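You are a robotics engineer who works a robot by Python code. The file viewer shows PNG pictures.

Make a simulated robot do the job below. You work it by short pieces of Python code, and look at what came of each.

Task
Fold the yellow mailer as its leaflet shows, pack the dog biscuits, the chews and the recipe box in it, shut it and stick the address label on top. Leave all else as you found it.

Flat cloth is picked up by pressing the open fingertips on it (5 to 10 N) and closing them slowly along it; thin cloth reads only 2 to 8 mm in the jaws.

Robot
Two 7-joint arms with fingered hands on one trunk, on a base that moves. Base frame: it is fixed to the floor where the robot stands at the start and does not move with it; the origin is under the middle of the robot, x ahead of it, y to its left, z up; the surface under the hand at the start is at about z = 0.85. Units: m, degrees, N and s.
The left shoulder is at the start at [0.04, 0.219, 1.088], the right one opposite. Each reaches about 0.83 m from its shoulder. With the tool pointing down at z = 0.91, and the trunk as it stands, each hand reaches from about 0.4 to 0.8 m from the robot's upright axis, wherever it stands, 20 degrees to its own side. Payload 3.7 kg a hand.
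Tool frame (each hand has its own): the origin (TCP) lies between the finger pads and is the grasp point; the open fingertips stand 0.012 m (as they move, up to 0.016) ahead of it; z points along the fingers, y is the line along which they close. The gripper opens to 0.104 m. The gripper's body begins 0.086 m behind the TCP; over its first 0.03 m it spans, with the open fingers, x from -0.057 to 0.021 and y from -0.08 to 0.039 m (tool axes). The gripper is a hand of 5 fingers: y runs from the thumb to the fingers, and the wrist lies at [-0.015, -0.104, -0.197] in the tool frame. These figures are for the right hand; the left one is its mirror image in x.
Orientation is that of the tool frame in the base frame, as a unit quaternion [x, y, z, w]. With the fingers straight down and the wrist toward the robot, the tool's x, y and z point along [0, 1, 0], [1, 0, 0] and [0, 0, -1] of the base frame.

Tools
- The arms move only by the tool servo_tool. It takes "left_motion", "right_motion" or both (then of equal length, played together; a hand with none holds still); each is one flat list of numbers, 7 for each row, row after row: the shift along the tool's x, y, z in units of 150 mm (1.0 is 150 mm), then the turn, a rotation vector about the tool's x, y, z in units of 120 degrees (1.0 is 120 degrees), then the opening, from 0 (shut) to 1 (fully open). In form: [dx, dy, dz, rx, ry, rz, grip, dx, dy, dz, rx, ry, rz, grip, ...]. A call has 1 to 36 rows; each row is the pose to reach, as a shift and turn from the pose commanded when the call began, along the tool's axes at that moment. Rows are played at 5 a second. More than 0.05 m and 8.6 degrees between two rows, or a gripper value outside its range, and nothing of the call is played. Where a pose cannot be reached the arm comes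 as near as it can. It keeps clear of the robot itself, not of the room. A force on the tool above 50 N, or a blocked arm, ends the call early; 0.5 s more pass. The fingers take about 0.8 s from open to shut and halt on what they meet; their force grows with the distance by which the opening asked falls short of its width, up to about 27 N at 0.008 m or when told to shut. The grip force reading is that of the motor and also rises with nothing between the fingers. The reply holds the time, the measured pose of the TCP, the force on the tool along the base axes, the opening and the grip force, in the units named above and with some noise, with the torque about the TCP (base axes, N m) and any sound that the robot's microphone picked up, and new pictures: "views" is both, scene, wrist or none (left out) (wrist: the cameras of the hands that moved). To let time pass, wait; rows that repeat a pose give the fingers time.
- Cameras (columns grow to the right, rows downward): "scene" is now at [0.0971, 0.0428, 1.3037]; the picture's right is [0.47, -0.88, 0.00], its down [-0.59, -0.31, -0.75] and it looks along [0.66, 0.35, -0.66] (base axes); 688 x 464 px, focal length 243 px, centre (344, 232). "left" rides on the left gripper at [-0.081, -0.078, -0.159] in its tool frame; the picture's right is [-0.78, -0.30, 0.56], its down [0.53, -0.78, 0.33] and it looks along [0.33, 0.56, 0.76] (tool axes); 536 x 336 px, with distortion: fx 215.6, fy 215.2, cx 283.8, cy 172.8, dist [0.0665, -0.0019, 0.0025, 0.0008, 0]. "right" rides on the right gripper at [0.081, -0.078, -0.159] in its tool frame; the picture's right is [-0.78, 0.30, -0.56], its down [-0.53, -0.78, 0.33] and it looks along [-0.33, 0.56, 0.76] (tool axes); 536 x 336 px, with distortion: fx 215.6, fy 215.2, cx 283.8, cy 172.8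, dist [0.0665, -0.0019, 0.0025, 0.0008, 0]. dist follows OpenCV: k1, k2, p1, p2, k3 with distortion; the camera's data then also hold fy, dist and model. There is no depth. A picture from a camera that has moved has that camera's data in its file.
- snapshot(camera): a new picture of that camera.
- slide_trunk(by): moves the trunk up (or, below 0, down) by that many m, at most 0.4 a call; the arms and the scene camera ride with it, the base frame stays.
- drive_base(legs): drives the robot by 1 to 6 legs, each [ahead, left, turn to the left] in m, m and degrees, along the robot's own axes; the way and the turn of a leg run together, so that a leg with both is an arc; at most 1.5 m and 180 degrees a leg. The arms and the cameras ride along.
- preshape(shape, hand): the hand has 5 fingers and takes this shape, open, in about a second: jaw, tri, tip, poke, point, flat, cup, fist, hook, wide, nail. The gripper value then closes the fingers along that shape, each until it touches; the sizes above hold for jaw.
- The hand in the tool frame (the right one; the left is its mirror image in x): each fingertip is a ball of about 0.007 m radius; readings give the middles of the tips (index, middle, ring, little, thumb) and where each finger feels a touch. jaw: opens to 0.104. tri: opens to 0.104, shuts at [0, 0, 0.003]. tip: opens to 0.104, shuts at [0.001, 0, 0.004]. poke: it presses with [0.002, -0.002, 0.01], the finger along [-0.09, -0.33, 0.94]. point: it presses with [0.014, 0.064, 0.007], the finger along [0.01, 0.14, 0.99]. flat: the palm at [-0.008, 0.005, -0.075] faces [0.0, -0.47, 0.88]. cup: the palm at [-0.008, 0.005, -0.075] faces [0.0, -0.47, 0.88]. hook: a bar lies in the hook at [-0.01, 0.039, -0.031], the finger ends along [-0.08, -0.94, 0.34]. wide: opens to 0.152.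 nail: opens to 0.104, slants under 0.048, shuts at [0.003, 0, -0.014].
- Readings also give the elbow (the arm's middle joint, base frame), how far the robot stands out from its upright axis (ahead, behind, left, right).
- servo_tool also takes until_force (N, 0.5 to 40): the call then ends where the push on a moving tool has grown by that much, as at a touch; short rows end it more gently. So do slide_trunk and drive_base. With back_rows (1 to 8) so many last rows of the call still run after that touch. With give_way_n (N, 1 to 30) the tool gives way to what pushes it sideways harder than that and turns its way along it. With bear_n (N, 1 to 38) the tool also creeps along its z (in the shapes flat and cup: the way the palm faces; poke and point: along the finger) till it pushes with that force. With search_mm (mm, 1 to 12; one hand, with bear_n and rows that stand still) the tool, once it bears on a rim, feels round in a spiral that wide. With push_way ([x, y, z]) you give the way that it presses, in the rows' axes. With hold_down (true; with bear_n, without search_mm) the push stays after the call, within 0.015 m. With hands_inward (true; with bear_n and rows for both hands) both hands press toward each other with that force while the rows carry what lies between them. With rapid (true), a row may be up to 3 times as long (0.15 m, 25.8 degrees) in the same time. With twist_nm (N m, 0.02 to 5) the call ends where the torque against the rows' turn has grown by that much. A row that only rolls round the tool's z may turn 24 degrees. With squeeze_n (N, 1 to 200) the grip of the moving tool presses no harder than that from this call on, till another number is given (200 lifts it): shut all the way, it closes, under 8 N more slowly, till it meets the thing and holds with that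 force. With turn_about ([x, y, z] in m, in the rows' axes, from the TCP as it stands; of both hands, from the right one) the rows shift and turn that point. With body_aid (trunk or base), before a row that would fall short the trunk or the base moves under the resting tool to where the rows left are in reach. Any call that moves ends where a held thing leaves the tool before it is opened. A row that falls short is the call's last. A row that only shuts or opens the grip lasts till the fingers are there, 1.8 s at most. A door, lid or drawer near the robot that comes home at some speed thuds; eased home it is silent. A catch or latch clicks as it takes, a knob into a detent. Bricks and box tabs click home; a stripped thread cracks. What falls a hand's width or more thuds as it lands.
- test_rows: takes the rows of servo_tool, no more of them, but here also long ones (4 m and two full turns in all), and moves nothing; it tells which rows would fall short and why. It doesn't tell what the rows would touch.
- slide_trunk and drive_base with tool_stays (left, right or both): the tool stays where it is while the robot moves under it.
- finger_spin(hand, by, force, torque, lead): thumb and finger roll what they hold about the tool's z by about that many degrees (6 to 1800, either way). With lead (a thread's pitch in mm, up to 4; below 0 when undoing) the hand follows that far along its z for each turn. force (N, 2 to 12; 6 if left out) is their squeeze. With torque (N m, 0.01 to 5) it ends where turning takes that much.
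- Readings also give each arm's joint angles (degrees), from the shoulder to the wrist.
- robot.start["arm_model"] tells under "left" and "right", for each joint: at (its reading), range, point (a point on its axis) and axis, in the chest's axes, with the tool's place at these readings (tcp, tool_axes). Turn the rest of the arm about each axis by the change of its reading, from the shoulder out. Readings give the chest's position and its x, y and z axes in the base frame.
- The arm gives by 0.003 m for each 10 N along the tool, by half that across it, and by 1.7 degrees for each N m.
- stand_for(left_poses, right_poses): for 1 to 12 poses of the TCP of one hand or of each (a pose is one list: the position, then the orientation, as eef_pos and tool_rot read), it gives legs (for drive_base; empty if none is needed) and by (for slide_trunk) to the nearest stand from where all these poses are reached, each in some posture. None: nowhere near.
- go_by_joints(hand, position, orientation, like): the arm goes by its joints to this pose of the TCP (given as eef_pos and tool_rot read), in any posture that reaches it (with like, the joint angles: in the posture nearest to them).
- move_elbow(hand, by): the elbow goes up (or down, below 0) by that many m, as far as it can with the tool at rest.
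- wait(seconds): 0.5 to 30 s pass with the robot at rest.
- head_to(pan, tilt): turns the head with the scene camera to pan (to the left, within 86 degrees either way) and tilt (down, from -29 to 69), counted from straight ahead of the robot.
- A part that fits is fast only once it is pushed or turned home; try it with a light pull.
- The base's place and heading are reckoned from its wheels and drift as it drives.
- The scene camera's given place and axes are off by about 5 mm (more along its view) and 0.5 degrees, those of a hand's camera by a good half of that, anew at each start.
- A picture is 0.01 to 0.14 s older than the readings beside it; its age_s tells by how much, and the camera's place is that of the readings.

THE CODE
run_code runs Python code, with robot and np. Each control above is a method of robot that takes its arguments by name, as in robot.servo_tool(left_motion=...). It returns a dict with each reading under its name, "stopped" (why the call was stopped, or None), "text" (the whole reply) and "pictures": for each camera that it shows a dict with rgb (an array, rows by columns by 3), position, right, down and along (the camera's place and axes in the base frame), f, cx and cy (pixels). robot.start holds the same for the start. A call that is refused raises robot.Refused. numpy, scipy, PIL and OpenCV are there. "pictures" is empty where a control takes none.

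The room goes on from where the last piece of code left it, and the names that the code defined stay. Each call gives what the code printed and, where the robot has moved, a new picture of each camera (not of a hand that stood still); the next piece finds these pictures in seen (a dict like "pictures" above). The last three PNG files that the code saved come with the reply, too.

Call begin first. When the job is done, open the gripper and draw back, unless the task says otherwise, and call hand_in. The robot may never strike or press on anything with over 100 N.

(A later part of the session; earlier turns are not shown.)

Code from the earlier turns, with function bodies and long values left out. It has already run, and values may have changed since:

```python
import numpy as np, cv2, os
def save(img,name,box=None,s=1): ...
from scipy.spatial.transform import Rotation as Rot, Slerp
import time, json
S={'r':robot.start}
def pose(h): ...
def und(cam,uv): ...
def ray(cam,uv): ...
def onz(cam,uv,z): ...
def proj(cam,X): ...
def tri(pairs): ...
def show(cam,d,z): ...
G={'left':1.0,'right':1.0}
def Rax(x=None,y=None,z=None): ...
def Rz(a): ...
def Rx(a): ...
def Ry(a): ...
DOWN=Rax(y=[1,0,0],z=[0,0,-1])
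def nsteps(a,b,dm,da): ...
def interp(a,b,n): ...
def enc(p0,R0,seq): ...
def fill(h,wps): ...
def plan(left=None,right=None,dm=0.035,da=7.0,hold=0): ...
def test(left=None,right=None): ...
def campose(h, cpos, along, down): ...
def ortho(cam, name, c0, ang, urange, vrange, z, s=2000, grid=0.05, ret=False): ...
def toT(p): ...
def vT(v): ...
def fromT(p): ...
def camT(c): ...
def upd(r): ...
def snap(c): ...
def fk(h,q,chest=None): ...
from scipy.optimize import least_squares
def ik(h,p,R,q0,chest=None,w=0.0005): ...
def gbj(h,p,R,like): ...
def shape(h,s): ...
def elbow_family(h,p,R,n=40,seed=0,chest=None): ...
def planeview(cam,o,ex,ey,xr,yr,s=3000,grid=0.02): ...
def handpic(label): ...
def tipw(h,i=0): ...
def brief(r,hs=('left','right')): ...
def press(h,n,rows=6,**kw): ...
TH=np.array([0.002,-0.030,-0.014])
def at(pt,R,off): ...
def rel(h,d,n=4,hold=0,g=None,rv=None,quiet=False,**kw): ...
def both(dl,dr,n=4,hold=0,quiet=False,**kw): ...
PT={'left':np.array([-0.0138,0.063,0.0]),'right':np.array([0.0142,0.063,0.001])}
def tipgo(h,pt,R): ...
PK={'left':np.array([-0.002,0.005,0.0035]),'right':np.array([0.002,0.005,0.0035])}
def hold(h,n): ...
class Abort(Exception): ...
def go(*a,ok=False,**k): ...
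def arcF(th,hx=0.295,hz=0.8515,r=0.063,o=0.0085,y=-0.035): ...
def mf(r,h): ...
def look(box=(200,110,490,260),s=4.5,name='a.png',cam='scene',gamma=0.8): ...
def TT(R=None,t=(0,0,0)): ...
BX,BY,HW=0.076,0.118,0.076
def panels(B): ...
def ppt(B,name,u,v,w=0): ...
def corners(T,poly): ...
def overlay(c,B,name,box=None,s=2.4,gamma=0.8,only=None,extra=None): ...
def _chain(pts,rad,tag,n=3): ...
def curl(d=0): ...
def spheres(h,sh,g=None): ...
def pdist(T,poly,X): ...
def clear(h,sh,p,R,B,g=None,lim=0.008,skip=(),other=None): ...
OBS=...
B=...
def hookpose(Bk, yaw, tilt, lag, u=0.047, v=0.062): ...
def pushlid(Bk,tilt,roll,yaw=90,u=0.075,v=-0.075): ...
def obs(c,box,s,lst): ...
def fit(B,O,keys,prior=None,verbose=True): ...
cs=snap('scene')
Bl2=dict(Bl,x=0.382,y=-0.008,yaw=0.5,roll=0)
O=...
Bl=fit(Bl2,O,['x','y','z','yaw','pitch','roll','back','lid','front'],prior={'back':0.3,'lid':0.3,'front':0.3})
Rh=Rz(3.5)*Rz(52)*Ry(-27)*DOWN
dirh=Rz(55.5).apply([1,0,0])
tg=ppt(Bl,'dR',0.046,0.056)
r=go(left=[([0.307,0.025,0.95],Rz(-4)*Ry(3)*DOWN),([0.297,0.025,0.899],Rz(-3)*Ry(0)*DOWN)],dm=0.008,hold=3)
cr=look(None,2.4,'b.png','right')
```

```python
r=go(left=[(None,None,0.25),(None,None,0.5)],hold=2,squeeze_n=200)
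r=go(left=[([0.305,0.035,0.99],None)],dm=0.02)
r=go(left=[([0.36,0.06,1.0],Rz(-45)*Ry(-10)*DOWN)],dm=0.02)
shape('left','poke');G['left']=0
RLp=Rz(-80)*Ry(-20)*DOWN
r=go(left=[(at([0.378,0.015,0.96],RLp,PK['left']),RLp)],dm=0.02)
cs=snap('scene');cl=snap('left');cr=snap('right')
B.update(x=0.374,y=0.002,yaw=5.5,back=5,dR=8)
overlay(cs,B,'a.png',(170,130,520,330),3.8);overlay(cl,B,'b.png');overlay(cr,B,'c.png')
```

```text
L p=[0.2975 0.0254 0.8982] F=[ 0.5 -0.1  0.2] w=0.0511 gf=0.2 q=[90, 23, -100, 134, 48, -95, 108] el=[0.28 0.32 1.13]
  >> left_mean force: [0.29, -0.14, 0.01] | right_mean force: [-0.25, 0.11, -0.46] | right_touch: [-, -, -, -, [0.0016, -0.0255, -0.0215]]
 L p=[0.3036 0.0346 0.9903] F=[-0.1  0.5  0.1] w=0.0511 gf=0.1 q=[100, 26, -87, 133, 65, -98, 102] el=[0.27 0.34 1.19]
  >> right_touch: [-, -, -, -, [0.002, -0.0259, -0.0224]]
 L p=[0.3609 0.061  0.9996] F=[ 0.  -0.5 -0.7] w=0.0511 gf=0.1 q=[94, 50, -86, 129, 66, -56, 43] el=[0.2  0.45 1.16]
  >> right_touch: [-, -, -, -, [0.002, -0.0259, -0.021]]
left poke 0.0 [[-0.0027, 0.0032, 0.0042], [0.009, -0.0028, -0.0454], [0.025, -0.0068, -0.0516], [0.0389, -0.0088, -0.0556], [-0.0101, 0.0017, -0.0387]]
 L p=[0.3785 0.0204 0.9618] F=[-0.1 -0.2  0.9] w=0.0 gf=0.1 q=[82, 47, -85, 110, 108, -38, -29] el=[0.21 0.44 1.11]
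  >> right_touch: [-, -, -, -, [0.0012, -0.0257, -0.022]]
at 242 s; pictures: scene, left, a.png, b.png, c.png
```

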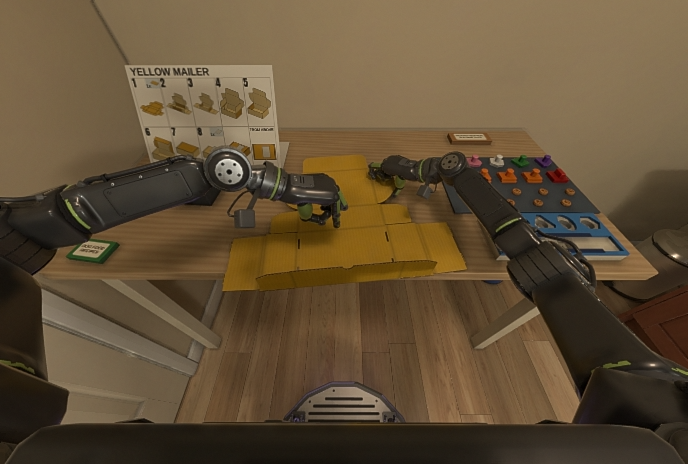

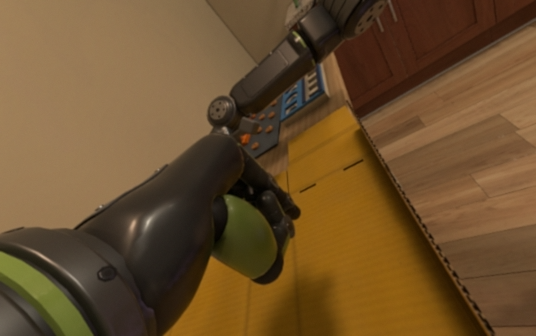

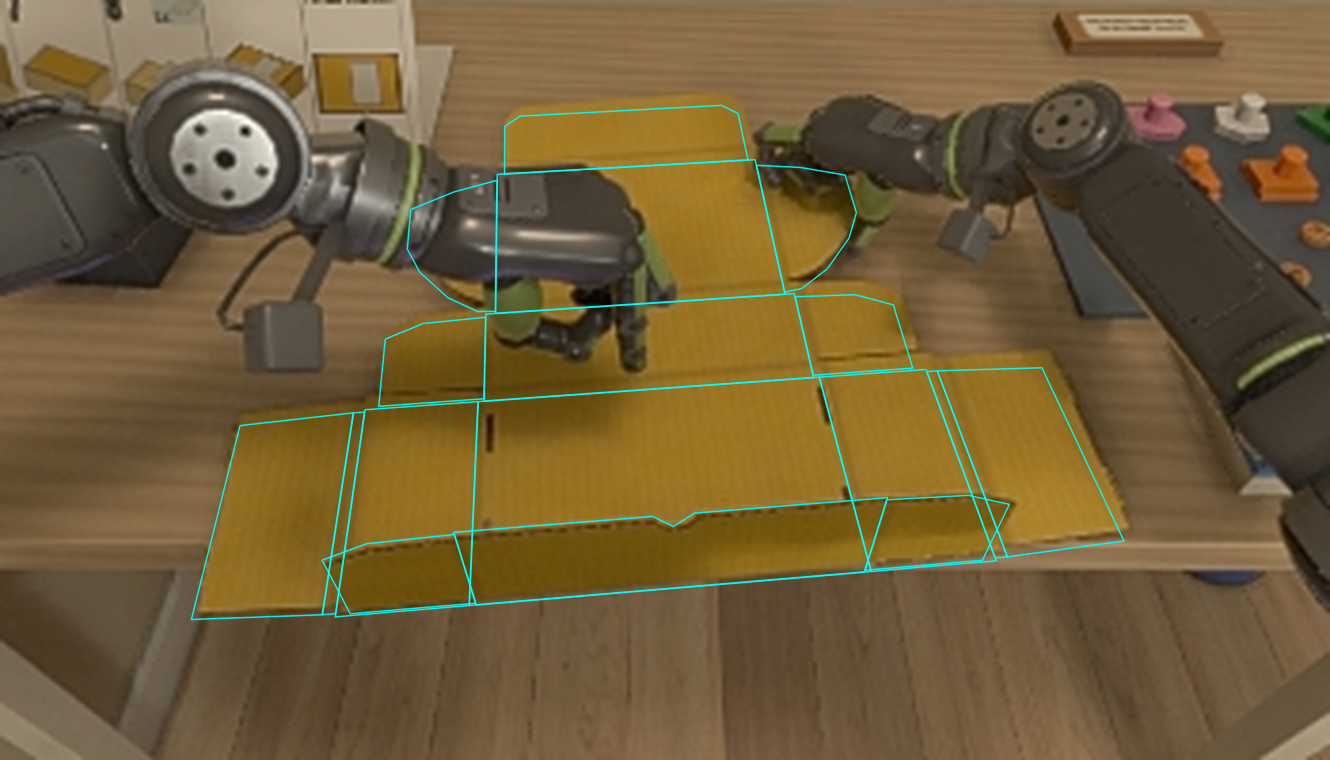

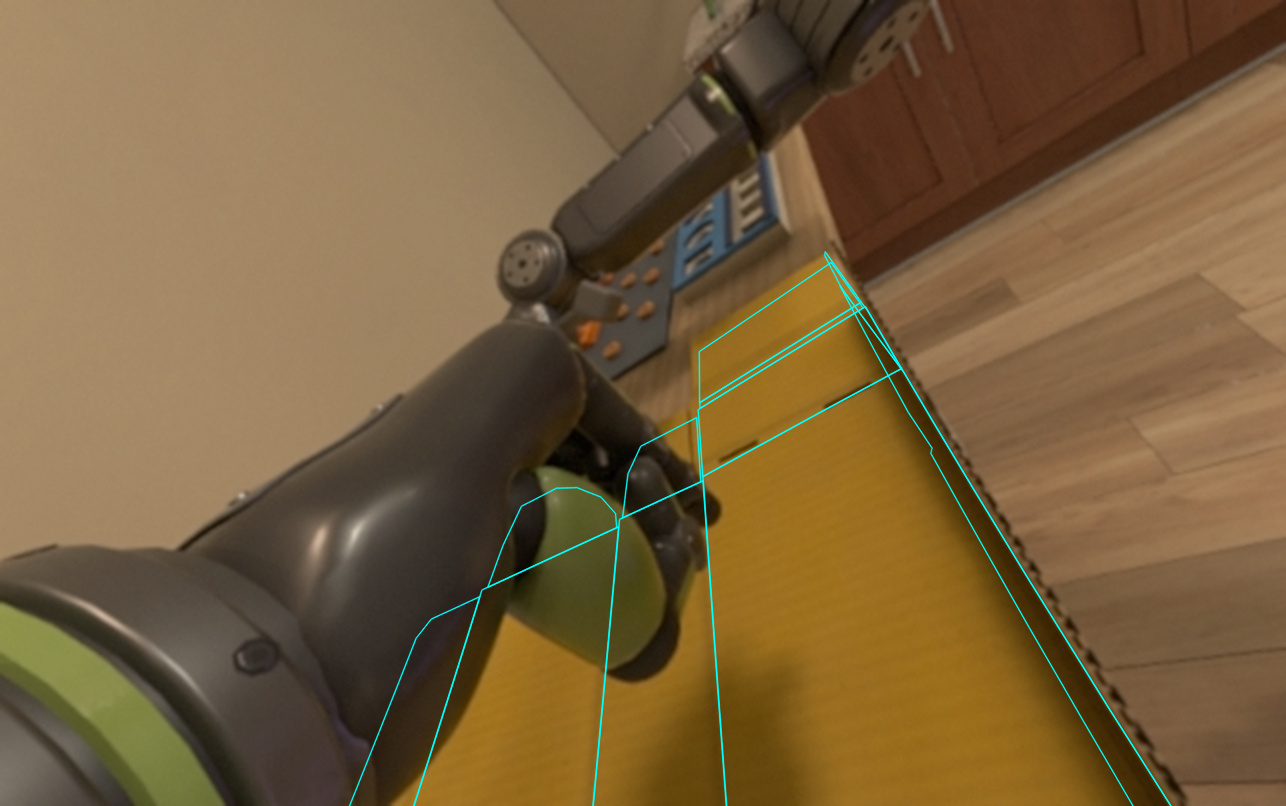

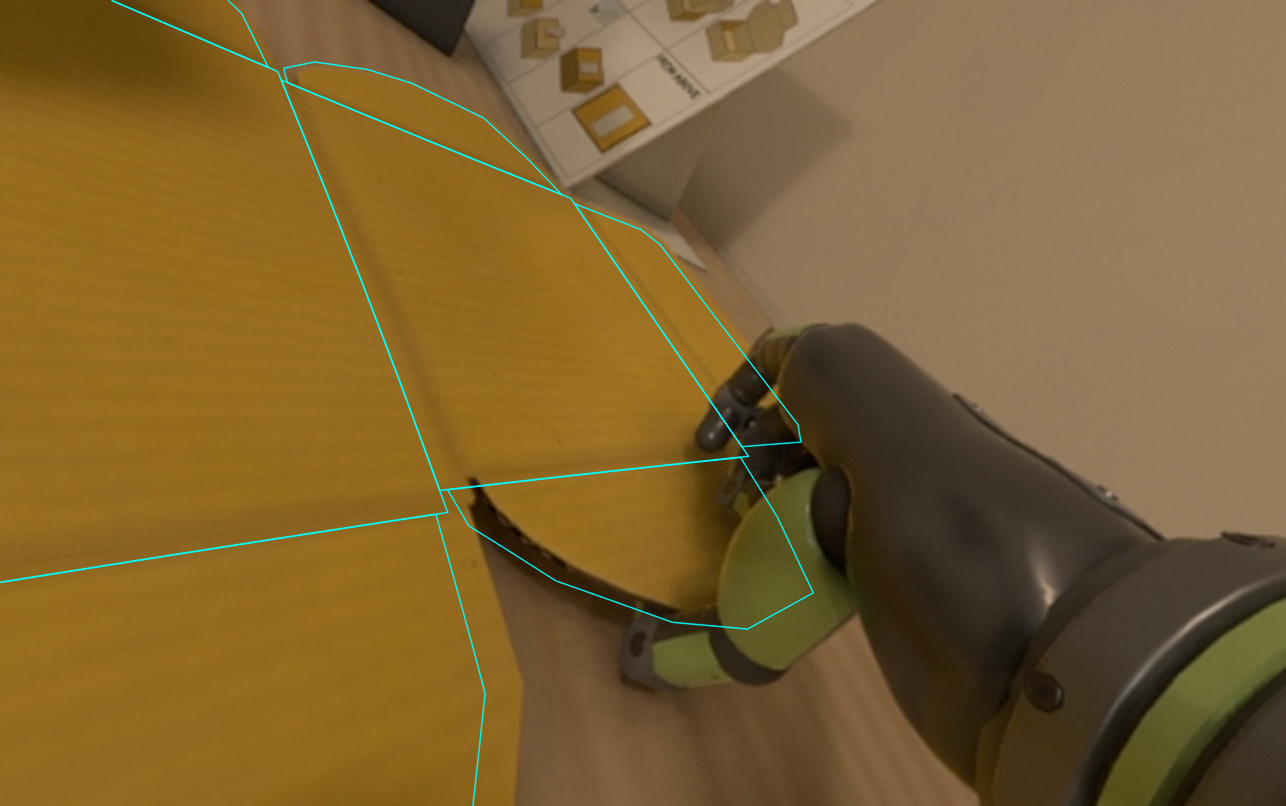

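```python
B.update(x=0.378,y=0.0,yaw=5.5)
r=go(left=[(at([0.378,0.015,0.875],RLp,PK['left']),RLp)],dm=0.02)
r=rel('left',[0,0,-0.022],n=8,until_force=4); print(tipw('left')); assert r['stopped']
r=hold('left',24)
p0,R0=pose('right'); hp=ppt(B,'base',BX,0,0.0015); ax=Rz(B['yaw']).apply([0,-1,0])
def swing(a):
    Q=Rot.from_rotvec(ax*np.radians(a)); k=min(a,30)/30
    pt=hp+Q.apply(p0+R0.apply(TH)-hp)-ax*0.003*k
    R=Rot.from_rotvec(ax*np.radians(a+8*k))*R0
    return at(pt,R,TH),R
prev=0
for a in (12,25,38):
    r=go(right=[swing(t) for t in np.linspace(prev,a,4)[1:]],dm=0.008,da=3,hold=3,quiet=True); prev=a
    print(a,mf(r,'right'),mf(r,'left'),r.get('right_touch'),r['right_joint angles'])
cr=look(None,2.4,'b.png','right')
```

```text
L p=[0.3794 0.0221 0.8762] F=[ 0.3 -1.6  0. ] w=0.0 gf=0.0 q=[72, 45, -87, 106, 106, -32, -38] el=[0.2  0.43 1.06]
  >> right_touch: [-, -, -, -, [0.0018, -0.0264, -0.0209]]
 L p=[0.3781 0.0201 0.8643] F=[-0.7  0.2  1.6] w=0.0 gf=0.1 q=[70, 45, -87, 105, 106, -31, -39] el=[0.2  0.43 1.06]
  >> left_touch: [[-0.0041, 0.002, 0.0098], -, -, -, -] | right_touch: [-, -, -, -, [0.0029, -0.0268, -0.0218]]
  STOP stopped in row 8 (left hand): the force on the tool changed by as much as was asked; the commanded pose now lies on the row's line, as far along as th
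[0.3761 0.0191 0.8622]
 L p=[0.3787 0.0203 0.8599] F=[-1.3  0.8 22.2] w=0.0 gf=0.1 q=[68, 45, -86, 104, 107, -31, -42] el=[0.2  0.43 1.05]
  >> left_mean force: [-1.37, 0.99, 17.67] | left_still pressing with: 24 | left_touch: [[-0.0058, 0.0025, 0.0089], -, -, -, -] | right_mean force: [0.41, -0.42, -1.27] | right_touch: [-, -, -, -, [0.0023, -0.0275, -0.0204]]
12 [ 1.03 -1.   -2.29] [-2.96  4.01 23.11] [None, None, None, None, [0.0023, -0.0263, -0.0192]] [50.5, 27.7, -41.3, 66.5, 99.8, -37.9, -66.3]
25 [ 0.73 -0.73 -2.59] [-4.5   7.7  23.54] [None, None, None, None, [0.0024, -0.0259, -0.0187]] [41.3, 28.8, -32.8, 77.6, 103.0, -31.6, -82.5]
38 [ 1.97 -1.01 -1.21] [-4.5   7.9  23.25] [None, None, None, None, [0.0034, -0.0243, -0.0194]] [31.9, 25.5, -22.2, 84.4, 111.1, -31.7, -104.1]
at 254 s; pictures: scene, right, left, b.png
```

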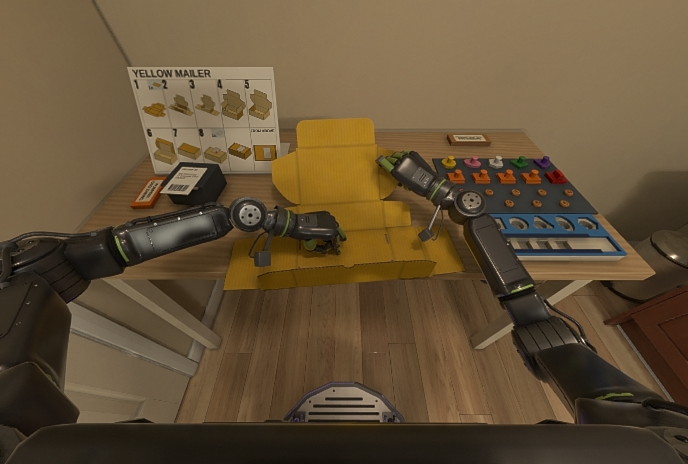

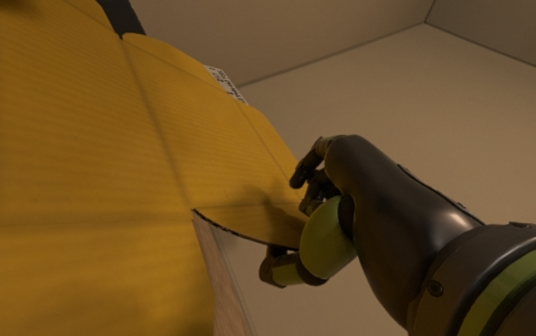

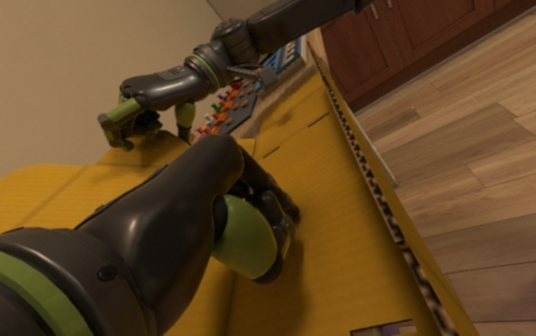

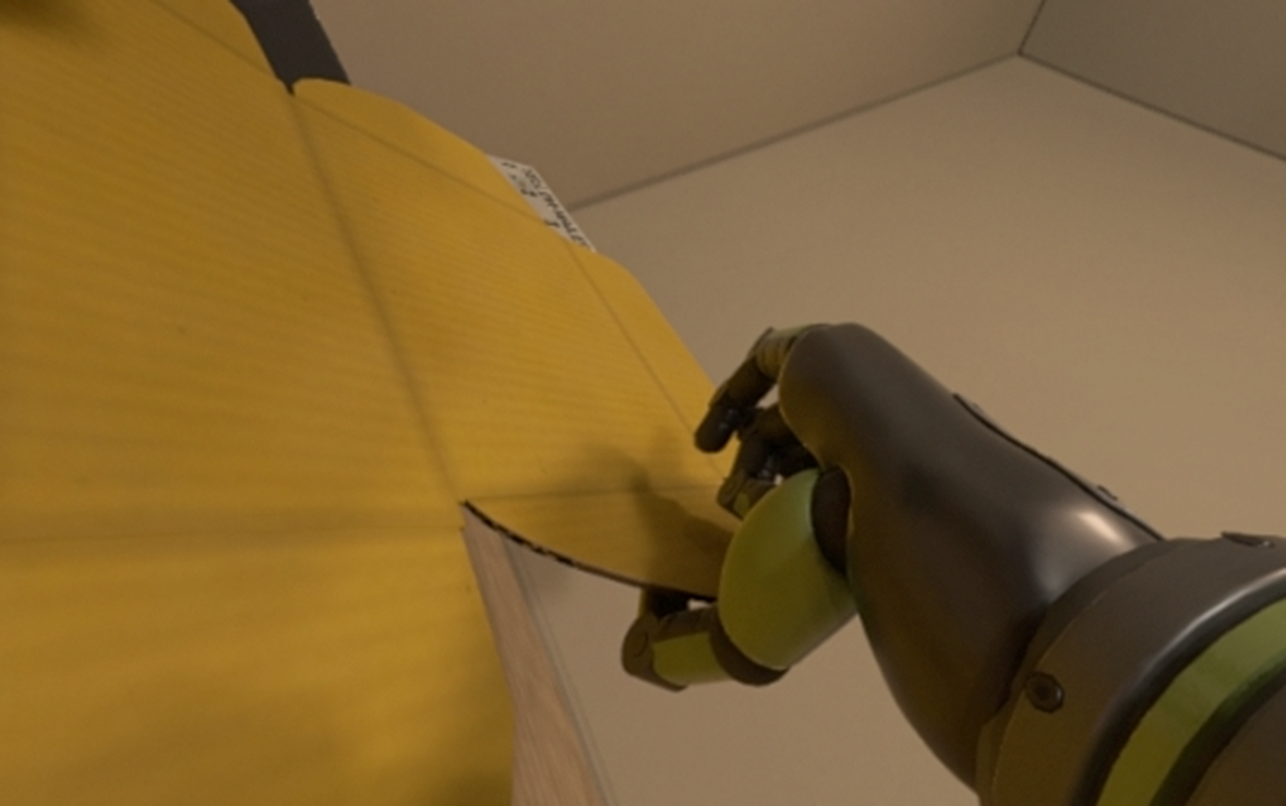

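```python
print(fk('right',S['r']['right_joint angles'])[2])
r=upd(robot.move_elbow(hand='right',by=0.10)); brief(r,['right'])
def swing(a):
    Q=Rot.from_rotvec(ax*np.radians(a)); k=min(max(a-38,0),20)/20
    pt=hp+Q.apply(p0+R0.apply(TH)-hp)-ax*(0.003+0.003*k)
    R=Rot.from_rotvec(ax*np.radians(a+8-12*k))*R0
    return at(pt,R,TH),R
q=S['r']['right_joint angles']
for a in (50,62,74,84):
    p,R=swing(a); q,e,ea,el=ik('right',p,R,q); print(a,q,e,el,clear('right','nail',p,R,dict(B,back=a-2,lid=10,dR=28),other=('left','poke',*pose('left'))))
for a in (50,62,74):
    r=go(right=[swing(t) for t in np.linspace(prev,a,4)[1:]],dm=0.008,da=3,hold=3,quiet=True); prev=a
    print(a,mf(r,'right'),mf(r,'left'),r.get('right_touch'),r['right_joint angles'],r['right_elbow'])
    if r.get('right_touch') is None: break
cr=look(None,2.4,'b.png','right')
```

```text
[[-0.0231 -0.1508  1.1402]
 [-0.0229 -0.2193  1.1401]
 [ 0.0226 -0.2602  1.0673]
 [ 0.1463 -0.3486  0.9042]
 [ 0.2397 -0.3297  0.914 ]
 [ 0.4217 -0.2702  0.9688]
 [ 0.4574 -0.2288  0.9756]]
 R p=[ 0.5739 -0.105   0.9568] F=[ 1.5 -0.7 -0.5] w=0.0444 gf=0.1 q=[45, 40, -51, 84, 163, -18, -138] el=[ 0.16 -0.41  0.97]
  >> left_still pressing with: 24 | left_touch: [[-0.0043, 0.0059, 0.0114], -, -, -, -] | right_touch: [-, -, -, -, [0.0021, -0.0248, -0.0196]] | right hand out of reach, approached as far as the arm can: row 1
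50 [  40.1   41.3  -45.9   90.8  161.8  -16.6 -141.6] 0.0 [ 0.148 -0.417  0.959] {'rng1-dR': 4, 'rng2-dR': 6, 'lit1-dR': 2, 'lit2-dR': 5, 'thb0-dR': 4, 'thb1-dR': -3, 'thb2-dR': 3}
62 [  31.9   40.3  -37.5   96.2  160.9  -18.7 -149.1] 0.0 [ 0.123 -0.415  0.936] {'mid1-dR': 8, 'rng1-dR': 1, 'rng2-dR': 3, 'lit1-dR': -1, 'lit2-dR': 2, 'thb0-dR': 3, 'thb1-dR': -4, 'thb2-dR': 3}
74 [  21.7   35.4  -27.    98.7  160.2  -27.5 -162.1] 0.0 [ 0.092 -0.395  0.901] {'cam1-eFR': 1, 'mid1-dR': 7, 'rng1-dR': 1, 'rng2-dR': 3, 'lit1-dR': -1, 'lit2-dR': 1, 'thb0-dR': 3, 'thb1-dR': -4, 'thb2-dR': 3}
84 [  15.    30.   -19.5   98.9  157.1  -37.4 -170. ] 0.0 [ 0.068 -0.372  0.876] {'cam1-eFR': -3, 'mid1-dR': 7, 'rng1-dR': 1, 'rng2-dR': 3, 'lit0-dR': 8, 'lit1-dR': -1, 'lit2-dR': 1, 'thb0-dR': 3, 'thb1-dR': -5, 'thb2-dR': 4, 'cam1-sR': -8, 'cam1-tR': 0, 'cam1-iR': 6, 'cam1-table': -5}
50 [ 1.89 -1.31 -1.62] [-4.81  8.62 23.41] [None, None, None, None, [0.0025, -0.0251, -0.0187]] [37.5, 39.7, -41.7, 91.1, 152.5, -17.3, -134.4] [ 0.1459 -0.4109  0.9486]
62 [ 2.23 -1.84 -0.09] [-4.36  8.32 23.02] [None, None, None, None, [0.0038, -0.0243, -0.0196]] [27.2, 35.1, -28.2, 96.3, 138.2, -22.7, -131.0] [ 0.1151 -0.392   0.9131]
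74 [ 1.73 -1.43 -0.59] [-4.02  8.28 22.79] [None, None, None, None, [0.0044, -0.0246, -0.0181]] [16.7, 26.1, -15.1, 99.2, 136.9, -33.2, -145.2] [ 0.0803 -0.3547  0.8719]
at 261 s; pictures: scene, right, b.png
```

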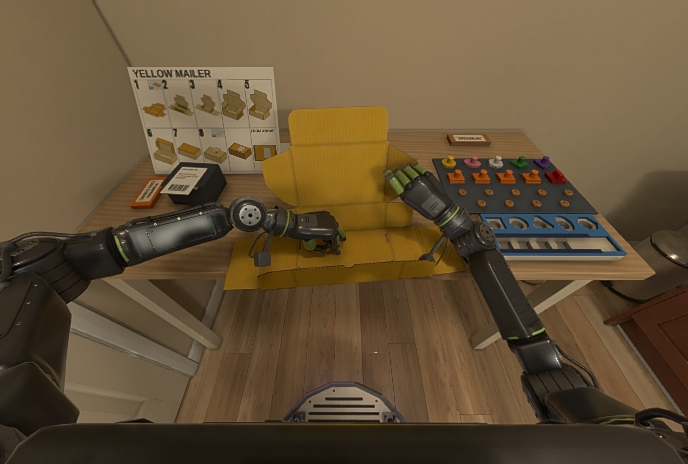

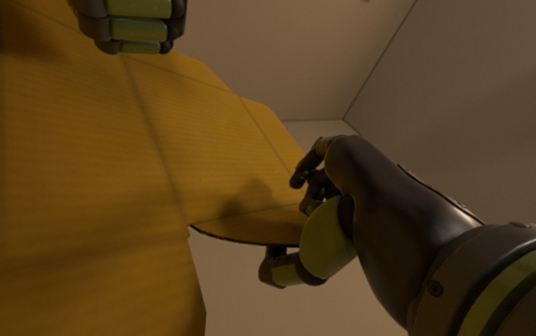

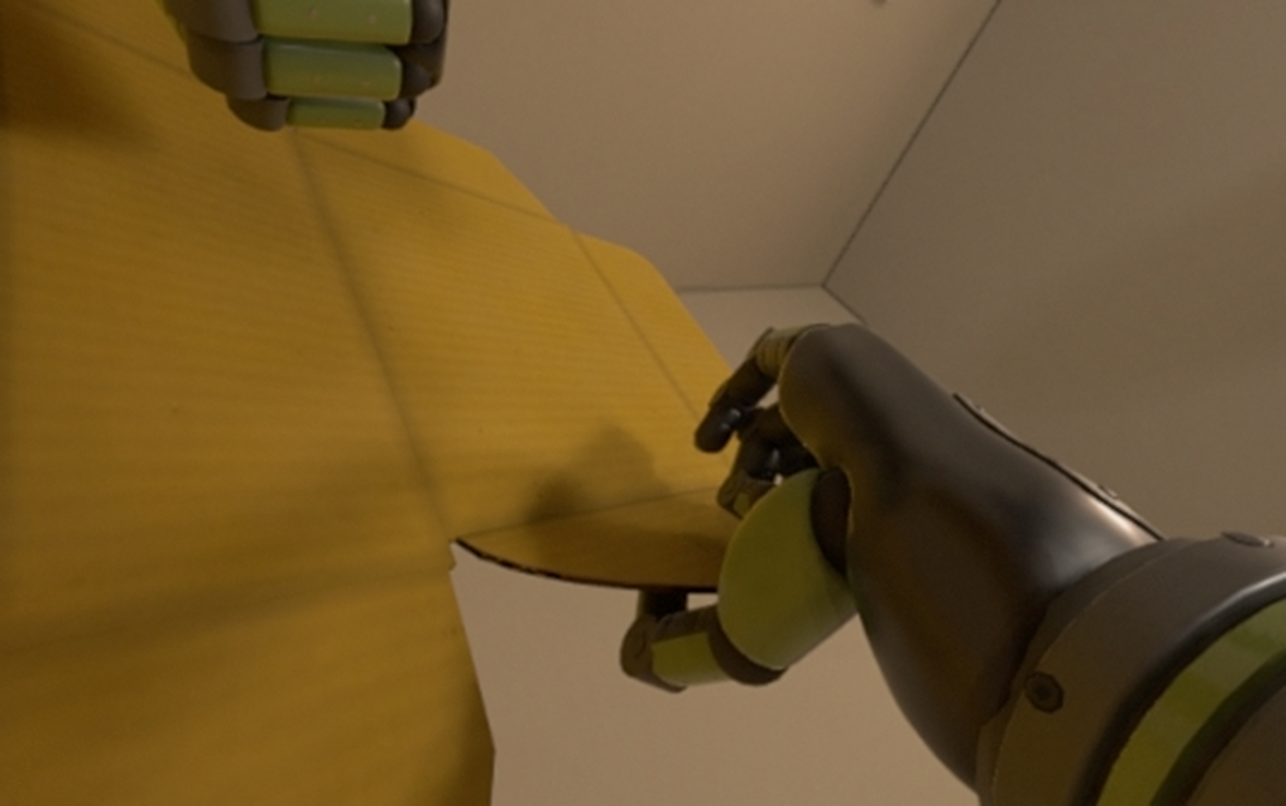

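```python
for a in (55,40,30,22,15):
    r=go(right=[swing(t) for t in np.linspace(prev,a,3)[1:]],dm=0.015,da=4,hold=2,quiet=True); prev=a
    print(a,mf(r,'right'),r.get('right_touch'),r['right_joint angles'],r['right_elbow'])
    if r.get('right_touch') is None: break
cr=look(None,2.4,'b.png','right');cs=look((170,80,520,330),3.8,'a.png')
```

```text
55 [ 0.8  -1.3  -0.57] [None, None, None, None, [0.0043, -0.0258, -0.0196]] [30.8, 35.3, -30.9, 93.6, 132.8, -21.7, -120.9] [ 0.1291 -0.3954  0.9206]
40 [ 0.4   0.14 -0.23] None [36.7, 34.3, -35.7, 85.6, 131.4, -22.3, -115.3] [ 0.1523 -0.3854  0.9366]
at 265 s; pictures: scene, right, b.png, a.png
```

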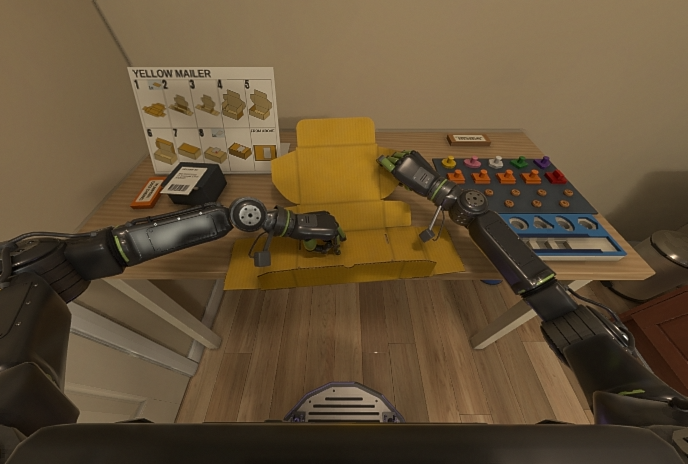

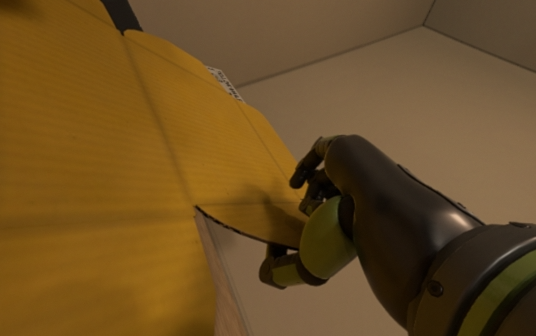

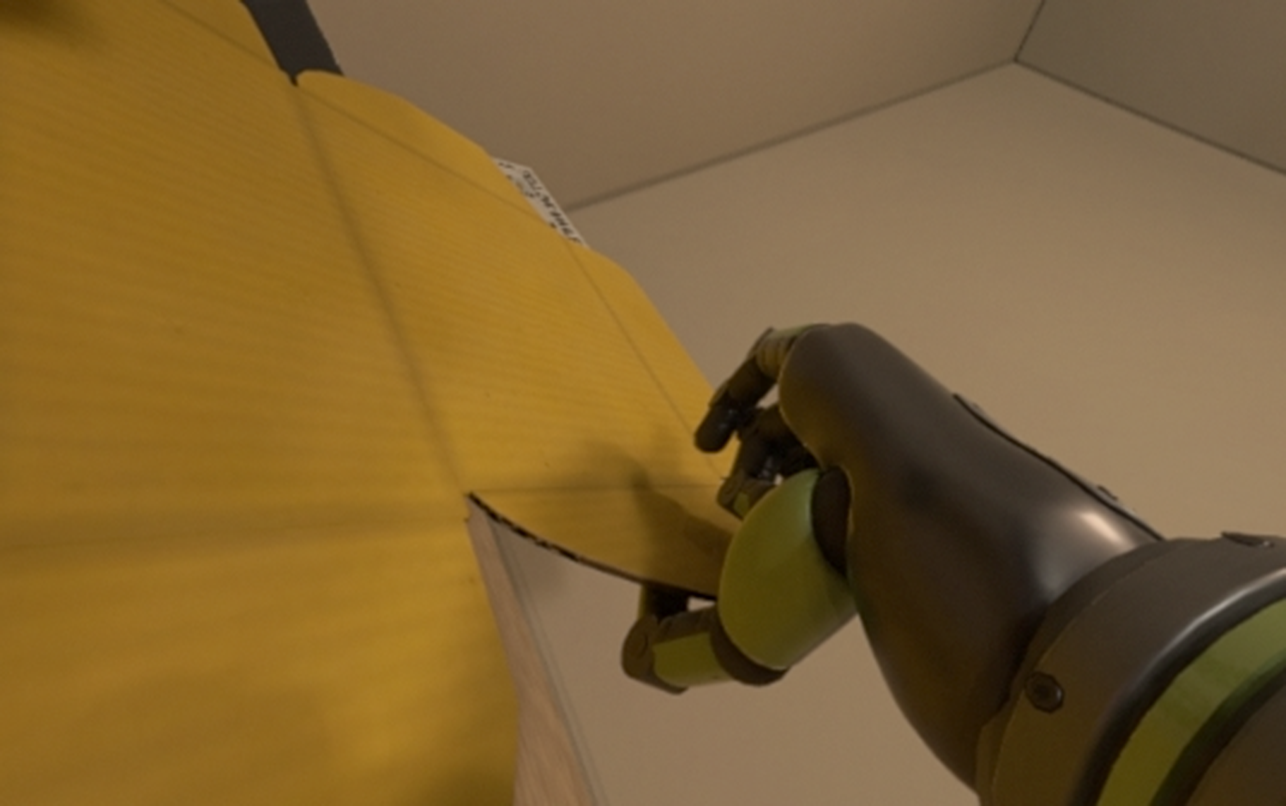

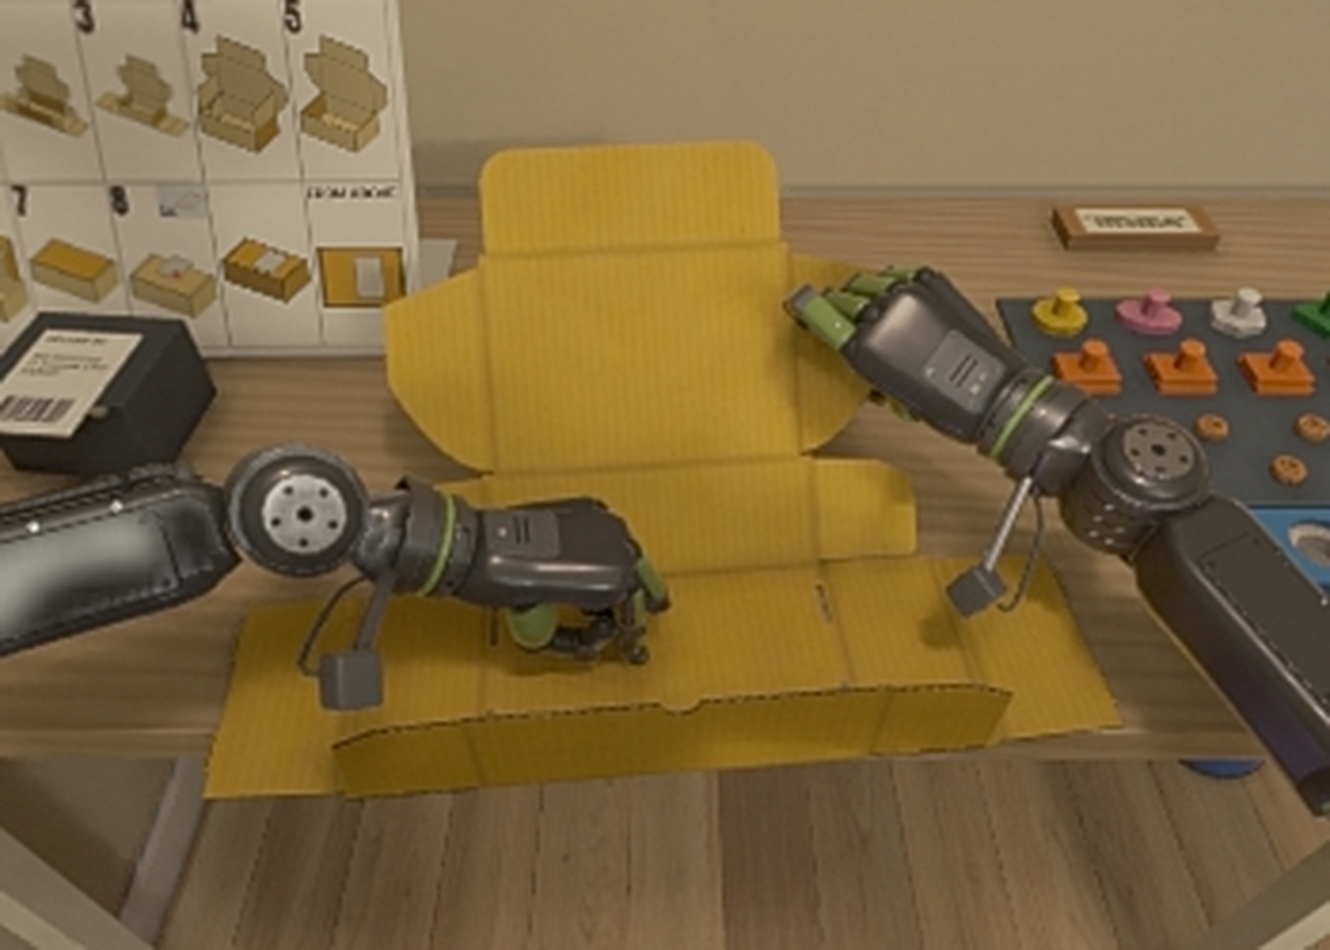

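```python
p,R=pose('right')
out=R.apply(Ry(0).apply([0,-np.cos(np.radians(27)),-np.sin(np.radians(27))])); print(out)
r=go(right=[(p+0.03*out,R),(p+0.06*out+R.apply([0,0,-0.035]),R)],dm=0.01)
r=go(right=[([0.47,-0.27,1.05],Rz(45)*Ry(-25)*DOWN)],dm=0.02,da=5)
cs=snap('scene');cr=snap('right')
B.update(x=0.377,y=0.0,yaw=4.5,back=37,lid=-2,dR=12,front=91)
overlay(cs,B,'a.png',(170,80,520,330),3.8);overlay(cr,B,'c.png')
```

```text
[-0.3726 -0.7998 -0.4706]
 R p=[ 0.5216 -0.1692  0.9471] F=[-0.8  0.1 -0.4] w=0.044 gf=0.2 q=[24, 42, -25, 94, 137, -27, -119] el=[ 0.1  -0.43  0.93]
  >> left_still pressing with: 24 | left_touch: [[-0.0037, 0.0074, 0.011], -, -, -, -]
 R p=[ 0.4705 -0.2696  1.0498] F=[0.  0.  0.9] w=0.044 gf=0.0 q=[83, 74, -74, 100, 115, -42, -28] el=[ 0.09 -0.52  1.14]
  >> left_still pressing with: 24 | left_touch: [[-0.0042, 0.006, 0.0108], -, -, -, -]
at 271 s; pictures: scene, right, a.png, c.png
```

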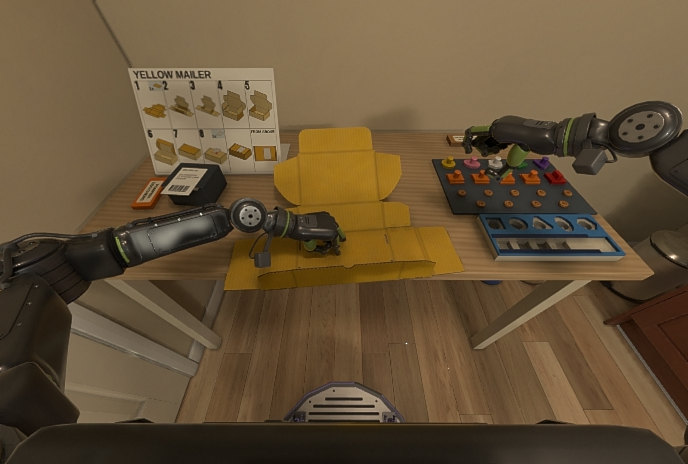

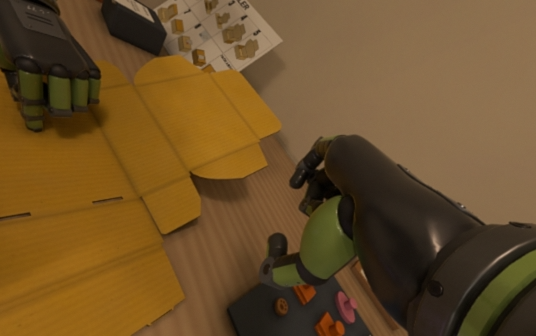

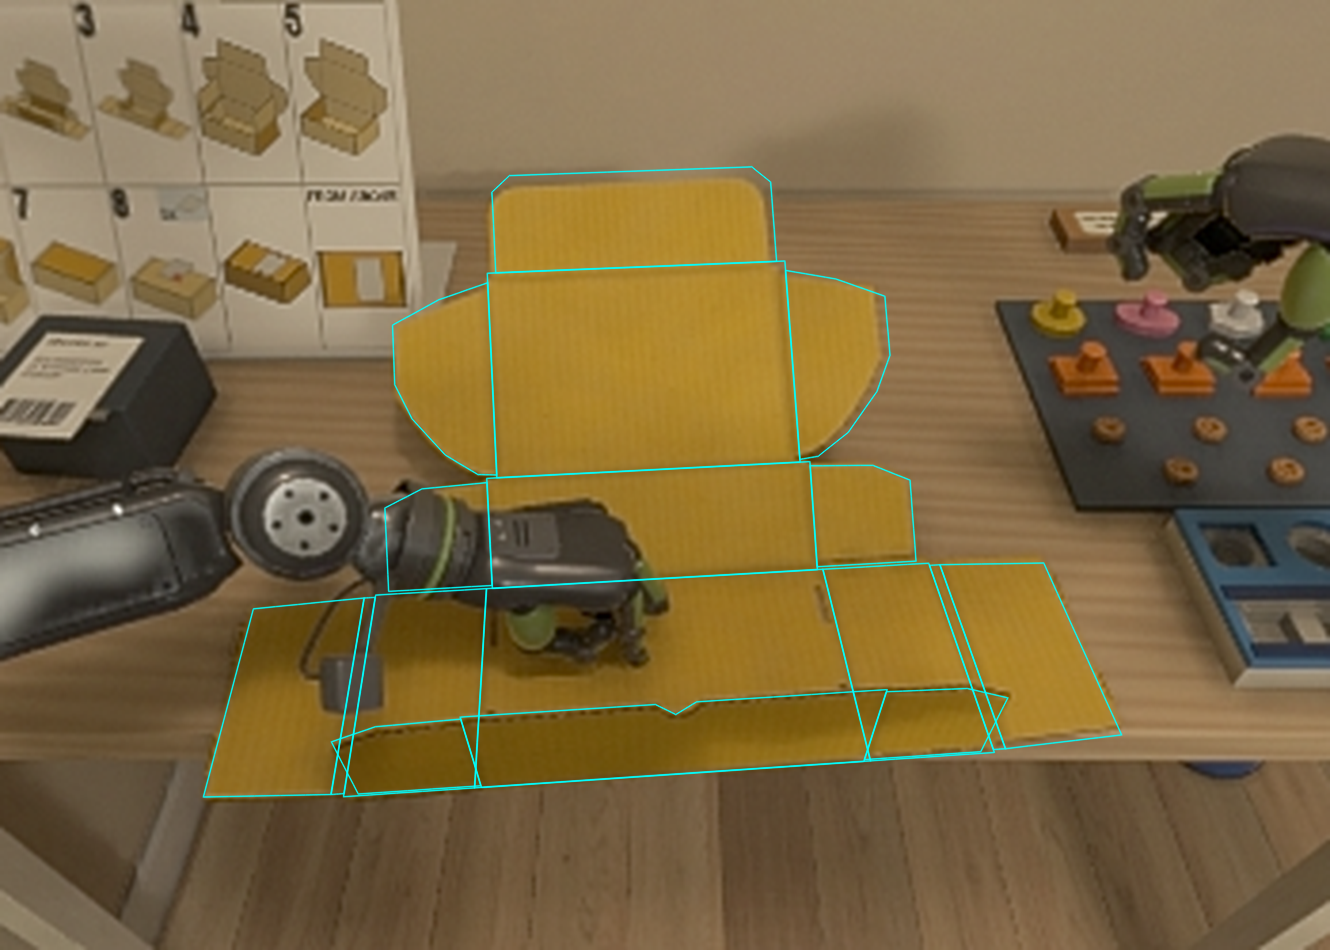

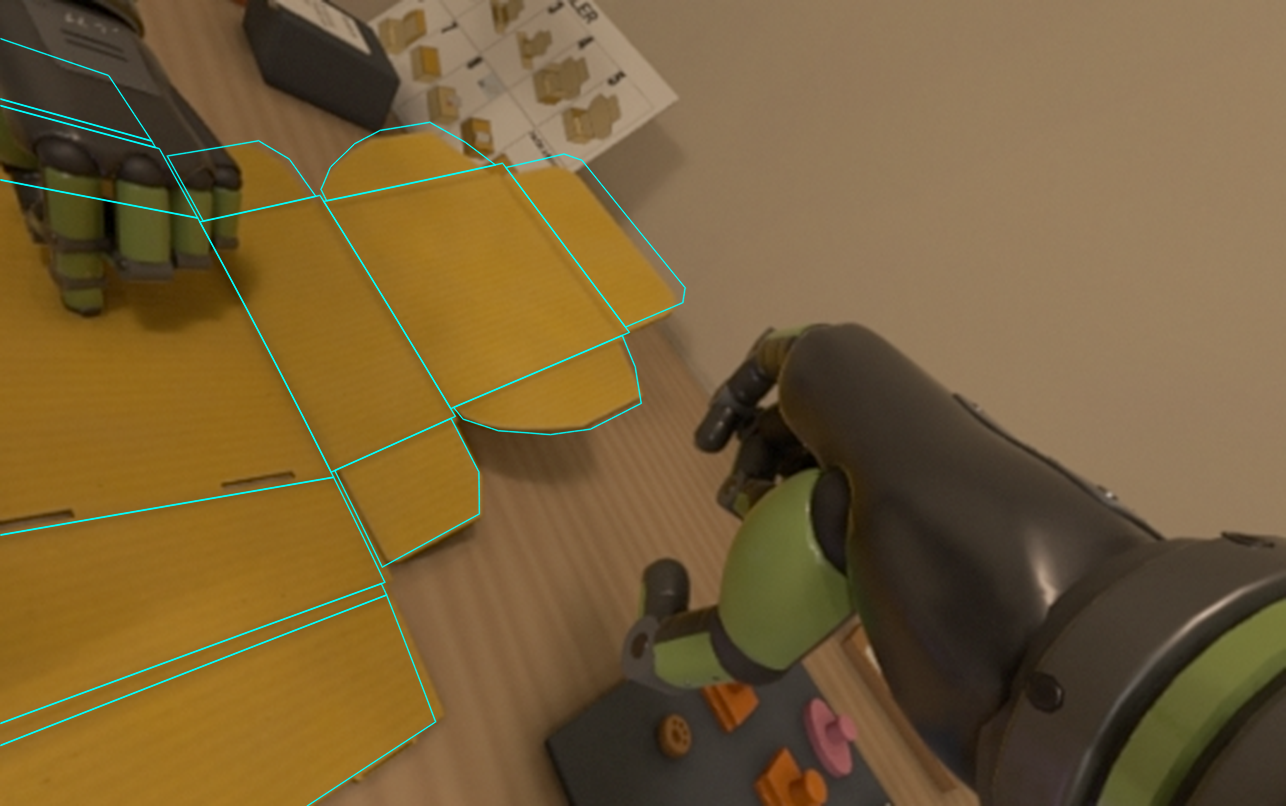

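```python
def polyd(poly,Q):
    Pp=np.array(poly,float); A=Pp; E=np.roll(Pp,-1,0)-Pp
    W=Q[:,None]-A[None]; t=np.clip((W*E).sum(2)/(E*E).sum(1),0,1)
    d=np.linalg.norm(W-t[...,None]*E,axis=2).min(1)
    cr=E[None,:,0]*W[...,1]-E[None,:,1]*W[...,0]
    d[(cr>=0).all(1)|(cr<=0).all(1)]=0; return d
def pdist(T,poly,X):
    if len(poly)==7: poly=[poly[0],poly[1],poly[5],poly[6]]
    L=(X-T[:3,3])@T[:3,:3]; return np.hypot(polyd(poly,L[:,:2]),L[:,2])
def alld(X,rad,Pn,other=None):
    D=[pdist(T,poly,X)-rad-0.0015 for T,poly in Pn.values()]
    dx=np.maximum(0,0.325-X[:,0]); D.append(np.where(dx>0,np.hypot(dx,np.maximum(0,X[:,2]-0.85)),X[:,2]-0.85)-rad)
    for lo,hi in OBS.values(): D.append(np.linalg.norm(np.maximum(0,np.maximum(np.array(lo)-X,X-np.array(hi))),axis=1)-rad-0.006)
    if other is not None: D.append((np.linalg.norm(X[:,None]-other[0][None],axis=2)-rad[:,None]-other[1][None]).min(1)-0.015)
    return np.array(D).min(0)
def handX(h,sh,p,R,g=None):
    C,rad,tag=spheres(h,sh,g); return R.apply(C)+p,rad
def shoulder(h): return S['r']['chest position']+[0.04,0.219 if h=='left' else -0.219,0]
def optpath(h,sh,off,Bs,pts,Rinit,skip=('idx2',),margin=0.008,other=None,g=None,wpref=0.004,wsm=0.02,rmax=0.565,rmin=0.25,extra=None,verbose=True,sh0=None):
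    C,rad,tag=spheres(h,sh,g); keep=np.array([t not in skip for t in tag]); Ck=C[keep]; rk=rad[keep]
    mg=np.minimum(margin*np.ones(len(Ck)),0.001+0.16*np.linalg.norm(Ck-off,axis=1)-0.003); mg=np.where(np.linalg.norm(Ck-off,axis=1)>0.11,margin*1.8,mg)
    N=len(Bs); Rinit=Rinit if isinstance(Rinit,list) else [Rinit]*N; Pns=[panels(b) for b in Bs]
    wr=np.array([-0.015 if h=='right' else 0.015,-0.104,-0.197]); sh0=shoulder(h) if sh0 is None else sh0
    oth=None if other is None else handX(*other)
    cache={}
    def one(i,x):
        key=(i,x.tobytes())
        if key not in cache:
            R=Rot.from_rotvec(x)*Rinit[i]; p=pts[i]-R.apply(off); d=alld(R.apply(Ck)+p,rk,Pns[i],oth)
            dw=np.linalg.norm(p+R.apply(wr)-sh0)
            cache[key]=(np.r_[np.minimum(0,d-mg),max(0,dw-rmax)*2,max(0,rmin-dw)*2,wpref*x,[] if extra is None else extra(i,p,R)],R)
        return cache[key]
    def f(x):
        x=x.reshape(N,3); o=[one(i,x[i].copy()) for i in range(N)]
        return np.concatenate([a for a,b in o]+[wsm*(o[i+1][1]*o[i][1].inv()).as_rotvec() for i in range(N-1)])
    s=least_squares(f,np.zeros(3*N),max_nfev=40,diff_step=None); x=s.x.reshape(N,3); out=[]; q=S['r'][h+'_joint angles']
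    for i in range(N):
        R=Rot.from_rotvec(x[i])*Rinit[i]; p=pts[i]-R.apply(off); out.append((p,R))
        if verbose:
            q,e,ea,el=ik(h,p,R,q,sh0-[0.04,0.219 if h=='left' else -0.219,0])
            print(i,p.round(3),(R*DOWN.inv()).as_euler('ZYX',degrees=True).round(),q.round().astype(int).tolist(),e,el.round(2),clear(h,sh,p,R,Bs[i],g,lim=0.004,other=other))
    return out
B.update(back=37,lid=-4,dR=18)
Bs=[dict(B,back=a,lid=l,tuck=0) for a,l in ((37,-4),(50,5),(72,22),(90,22),(108,22),(125,22))]
pts=[ppt(b,'lid',0.142,-0.078,-0.0105) for b in Bs]
t0=time.time()
Ri=[Rz(y)*Ry(-60)*DOWN for y in (65,70,85,95,100,100)]
PATH=optpath('right','point',PT['right'],Bs,pts,Ri); print(time.time()-t0)
```

```text
0 [ 0.63  -0.081  0.908] [ 30. -62.  23.] [72, 25, -110, 47, 62, 49, 41] 0.0 [ 0.26 -0.34  1.05] {'idx1-lid': -5, 'idx2-lid': -8, 'thb1-lid': -1, 'thb2-lid': -3, 'idx1-tuck': -2, 'idx2-tuck': -3, 'idx0-dR': 4, 'idx1-dR': 3, 'mid0-dR': -2, 'thb0-dR': -1, 'thb1-dR': -1, 'thb2-dR': -2, 'palm0-dR': -13, 'wrist1-table': 2}
1 [ 0.625 -0.114  0.995] [111. -35. -59.] [90, 31, -120, 51, 37, 55, 17] 0.0 [ 0.26 -0.37  1.13] {'idx1-lid': -2, 'idx2-lid': -7, 'thb2-lid': 0, 'idx1-tuck': 0, 'idx2-tuck': -3, 'thb0-dR': -1, 'thb1-dR': 1, 'thb2-dR': -4, 'palm0-dR': 4}
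2 [ 0.512 -0.113  1.028] [109. -43. -19.] [103, 30, -134, 52, 28, 79, 57] 0.0 [ 0.26 -0.37  1.19] {'idx2-lid': 1, 'idx0-tuck': 2, 'idx1-tuck': -2, 'idx2-tuck': 0, 'thb2-dR': 3}
3 [ 0.445 -0.118  1.026] [110. -42. -17.] [111, 39, -137, 74, 24, 72, 54] 0.0 [ 0.22 -0.41  1.22] {'idx2-lid': 2, 'idx2-tuck': 3}
4 [ 0.383 -0.123  1.003] [111. -41. -15.] [115, 47, -140, 90, 20, 65, 50] 0.0 [ 0.19 -0.44  1.22] {'idx2-lid': 3, 'idx2-tuck': 4}
5 [ 0.333 -0.127  0.964] [111. -39. -14.] [115, 52, -143, 100, 17, 60, 46] 0.0 [ 0.17 -0.46  1.21] {'idx2-lid': 3}
4.42198920249939
at 271 s; pictures: none, as the robot has not moved
```

```python
ANG=((37,-4,0),(48,7,3),(60,17,6),(72,27,8),(90,27,8),(108,27,8),(125,27,8))
Bs=[dict(B,back=a,lid=l,tuck=t) for a,l,t in ANG]
pts=[ppt(b,'tuck',0.050,-0.083,-0.009) for b in Bs]
Ri=[Rz(y)*Ry(-38)*DOWN for y in (50,60,75,85,90,90,90)]
RLs=Rz(-75)*Ry(-15)*DOWN; pLs=at([0.365,0.24,0.86],RLs,PK['left'])
PATH=optpath('right','nail',TH,Bs,pts,Ri,skip=('thb2',),other=('left','poke',pLs,RLs))
for b in Bs: print(clear('left','poke',pLs,RLs,b,lim=0.02))
print(ik('left',pLs,RLs,S['r']['left_joint angles']))
```

```text
0 [ 0.711 -0.034  1.008] [ 73. -33. -46.] [92, 17, -112, 52, 76, 9, -9] 0.0 [ 0.29 -0.29  1.15] {'thb1-tuck': -7, 'thb2-tuck': -2}
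1 [ 0.635 -0.033  1.079] [100. -37. -44.] [108, 18, -138, 52, 52, 48, 35] 0.0 [ 0.27 -0.31  1.22] {'thb1-tuck': -6, 'thb2-tuck': -1}
2 [ 0.542 -0.039  1.122] [116. -38. -38.] [117, 22, -142, 60, 44, 66, 44] 0.0 [ 0.25 -0.33  1.26] {'thb1-tuck': -2, 'thb2-tuck': 0}
3 [ 0.447 -0.046  1.129] [118. -34. -32.] [130, 30, -145, 83, 38, 62, 45] 0.0 [ 0.2  -0.37  1.31] {'thb1-tuck': 1, 'thb2-tuck': 1}
4 [ 0.364 -0.052  1.112] [118. -30. -28.] [139, 39, -145, 104, 29, 51, 48] 0.0 [ 0.16 -0.41  1.32] {'thb1-tuck': 1, 'thb2-tuck': 0}
5 [ 0.289 -0.057  1.069] [118. -26. -26.] [142, 48, -145, 122, 18, 40, 52] 0.0 [ 0.13 -0.45  1.31] {'thb1-tuck': 1, 'thb2-tuck': 0}
6 [ 0.233 -0.062  1.011] [118. -24. -24.] [136, 55, -145, 134, 5, 28, 55] 0.0 [ 0.12 -0.47  1.27] {'thb1-tuck': 0, 'thb2-tuck': 0}
{'idx1-iL': 16, 'idx2-iL': 0, 'idx1-table': 19, 'idx2-table': 3}
{'idx1-iL': 16, 'idx2-iL': 0, 'idx1-table': 19, 'idx2-table': 3}
{'idx1-iL': 16, 'idx2-iL': 0, 'idx1-table': 19, 'idx2-table': 3}
{'idx1-iL': 16, 'idx2-iL': 0, 'idx1-table': 19, 'idx2-table': 3}
{'idx1-iL': 16, 'idx2-iL': 0, 'idx1-table': 19, 'idx2-table': 3}
{'idx1-iL': 16, 'idx2-iL': 0, 'idx1-table': 19, 'idx2-table': 3}
{'idx1-iL': 16, 'idx2-iL': 0, 'idx1-table': 19, 'idx2-table': 3}
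(array([ 62.1,  72.3, -77.7, 100.3, 129.1, -48.7, -71.4]), 0.0, 0.0, array([0.08 , 0.514, 1.093]))
at 271 s; pictures: none, as the robot has not moved
```

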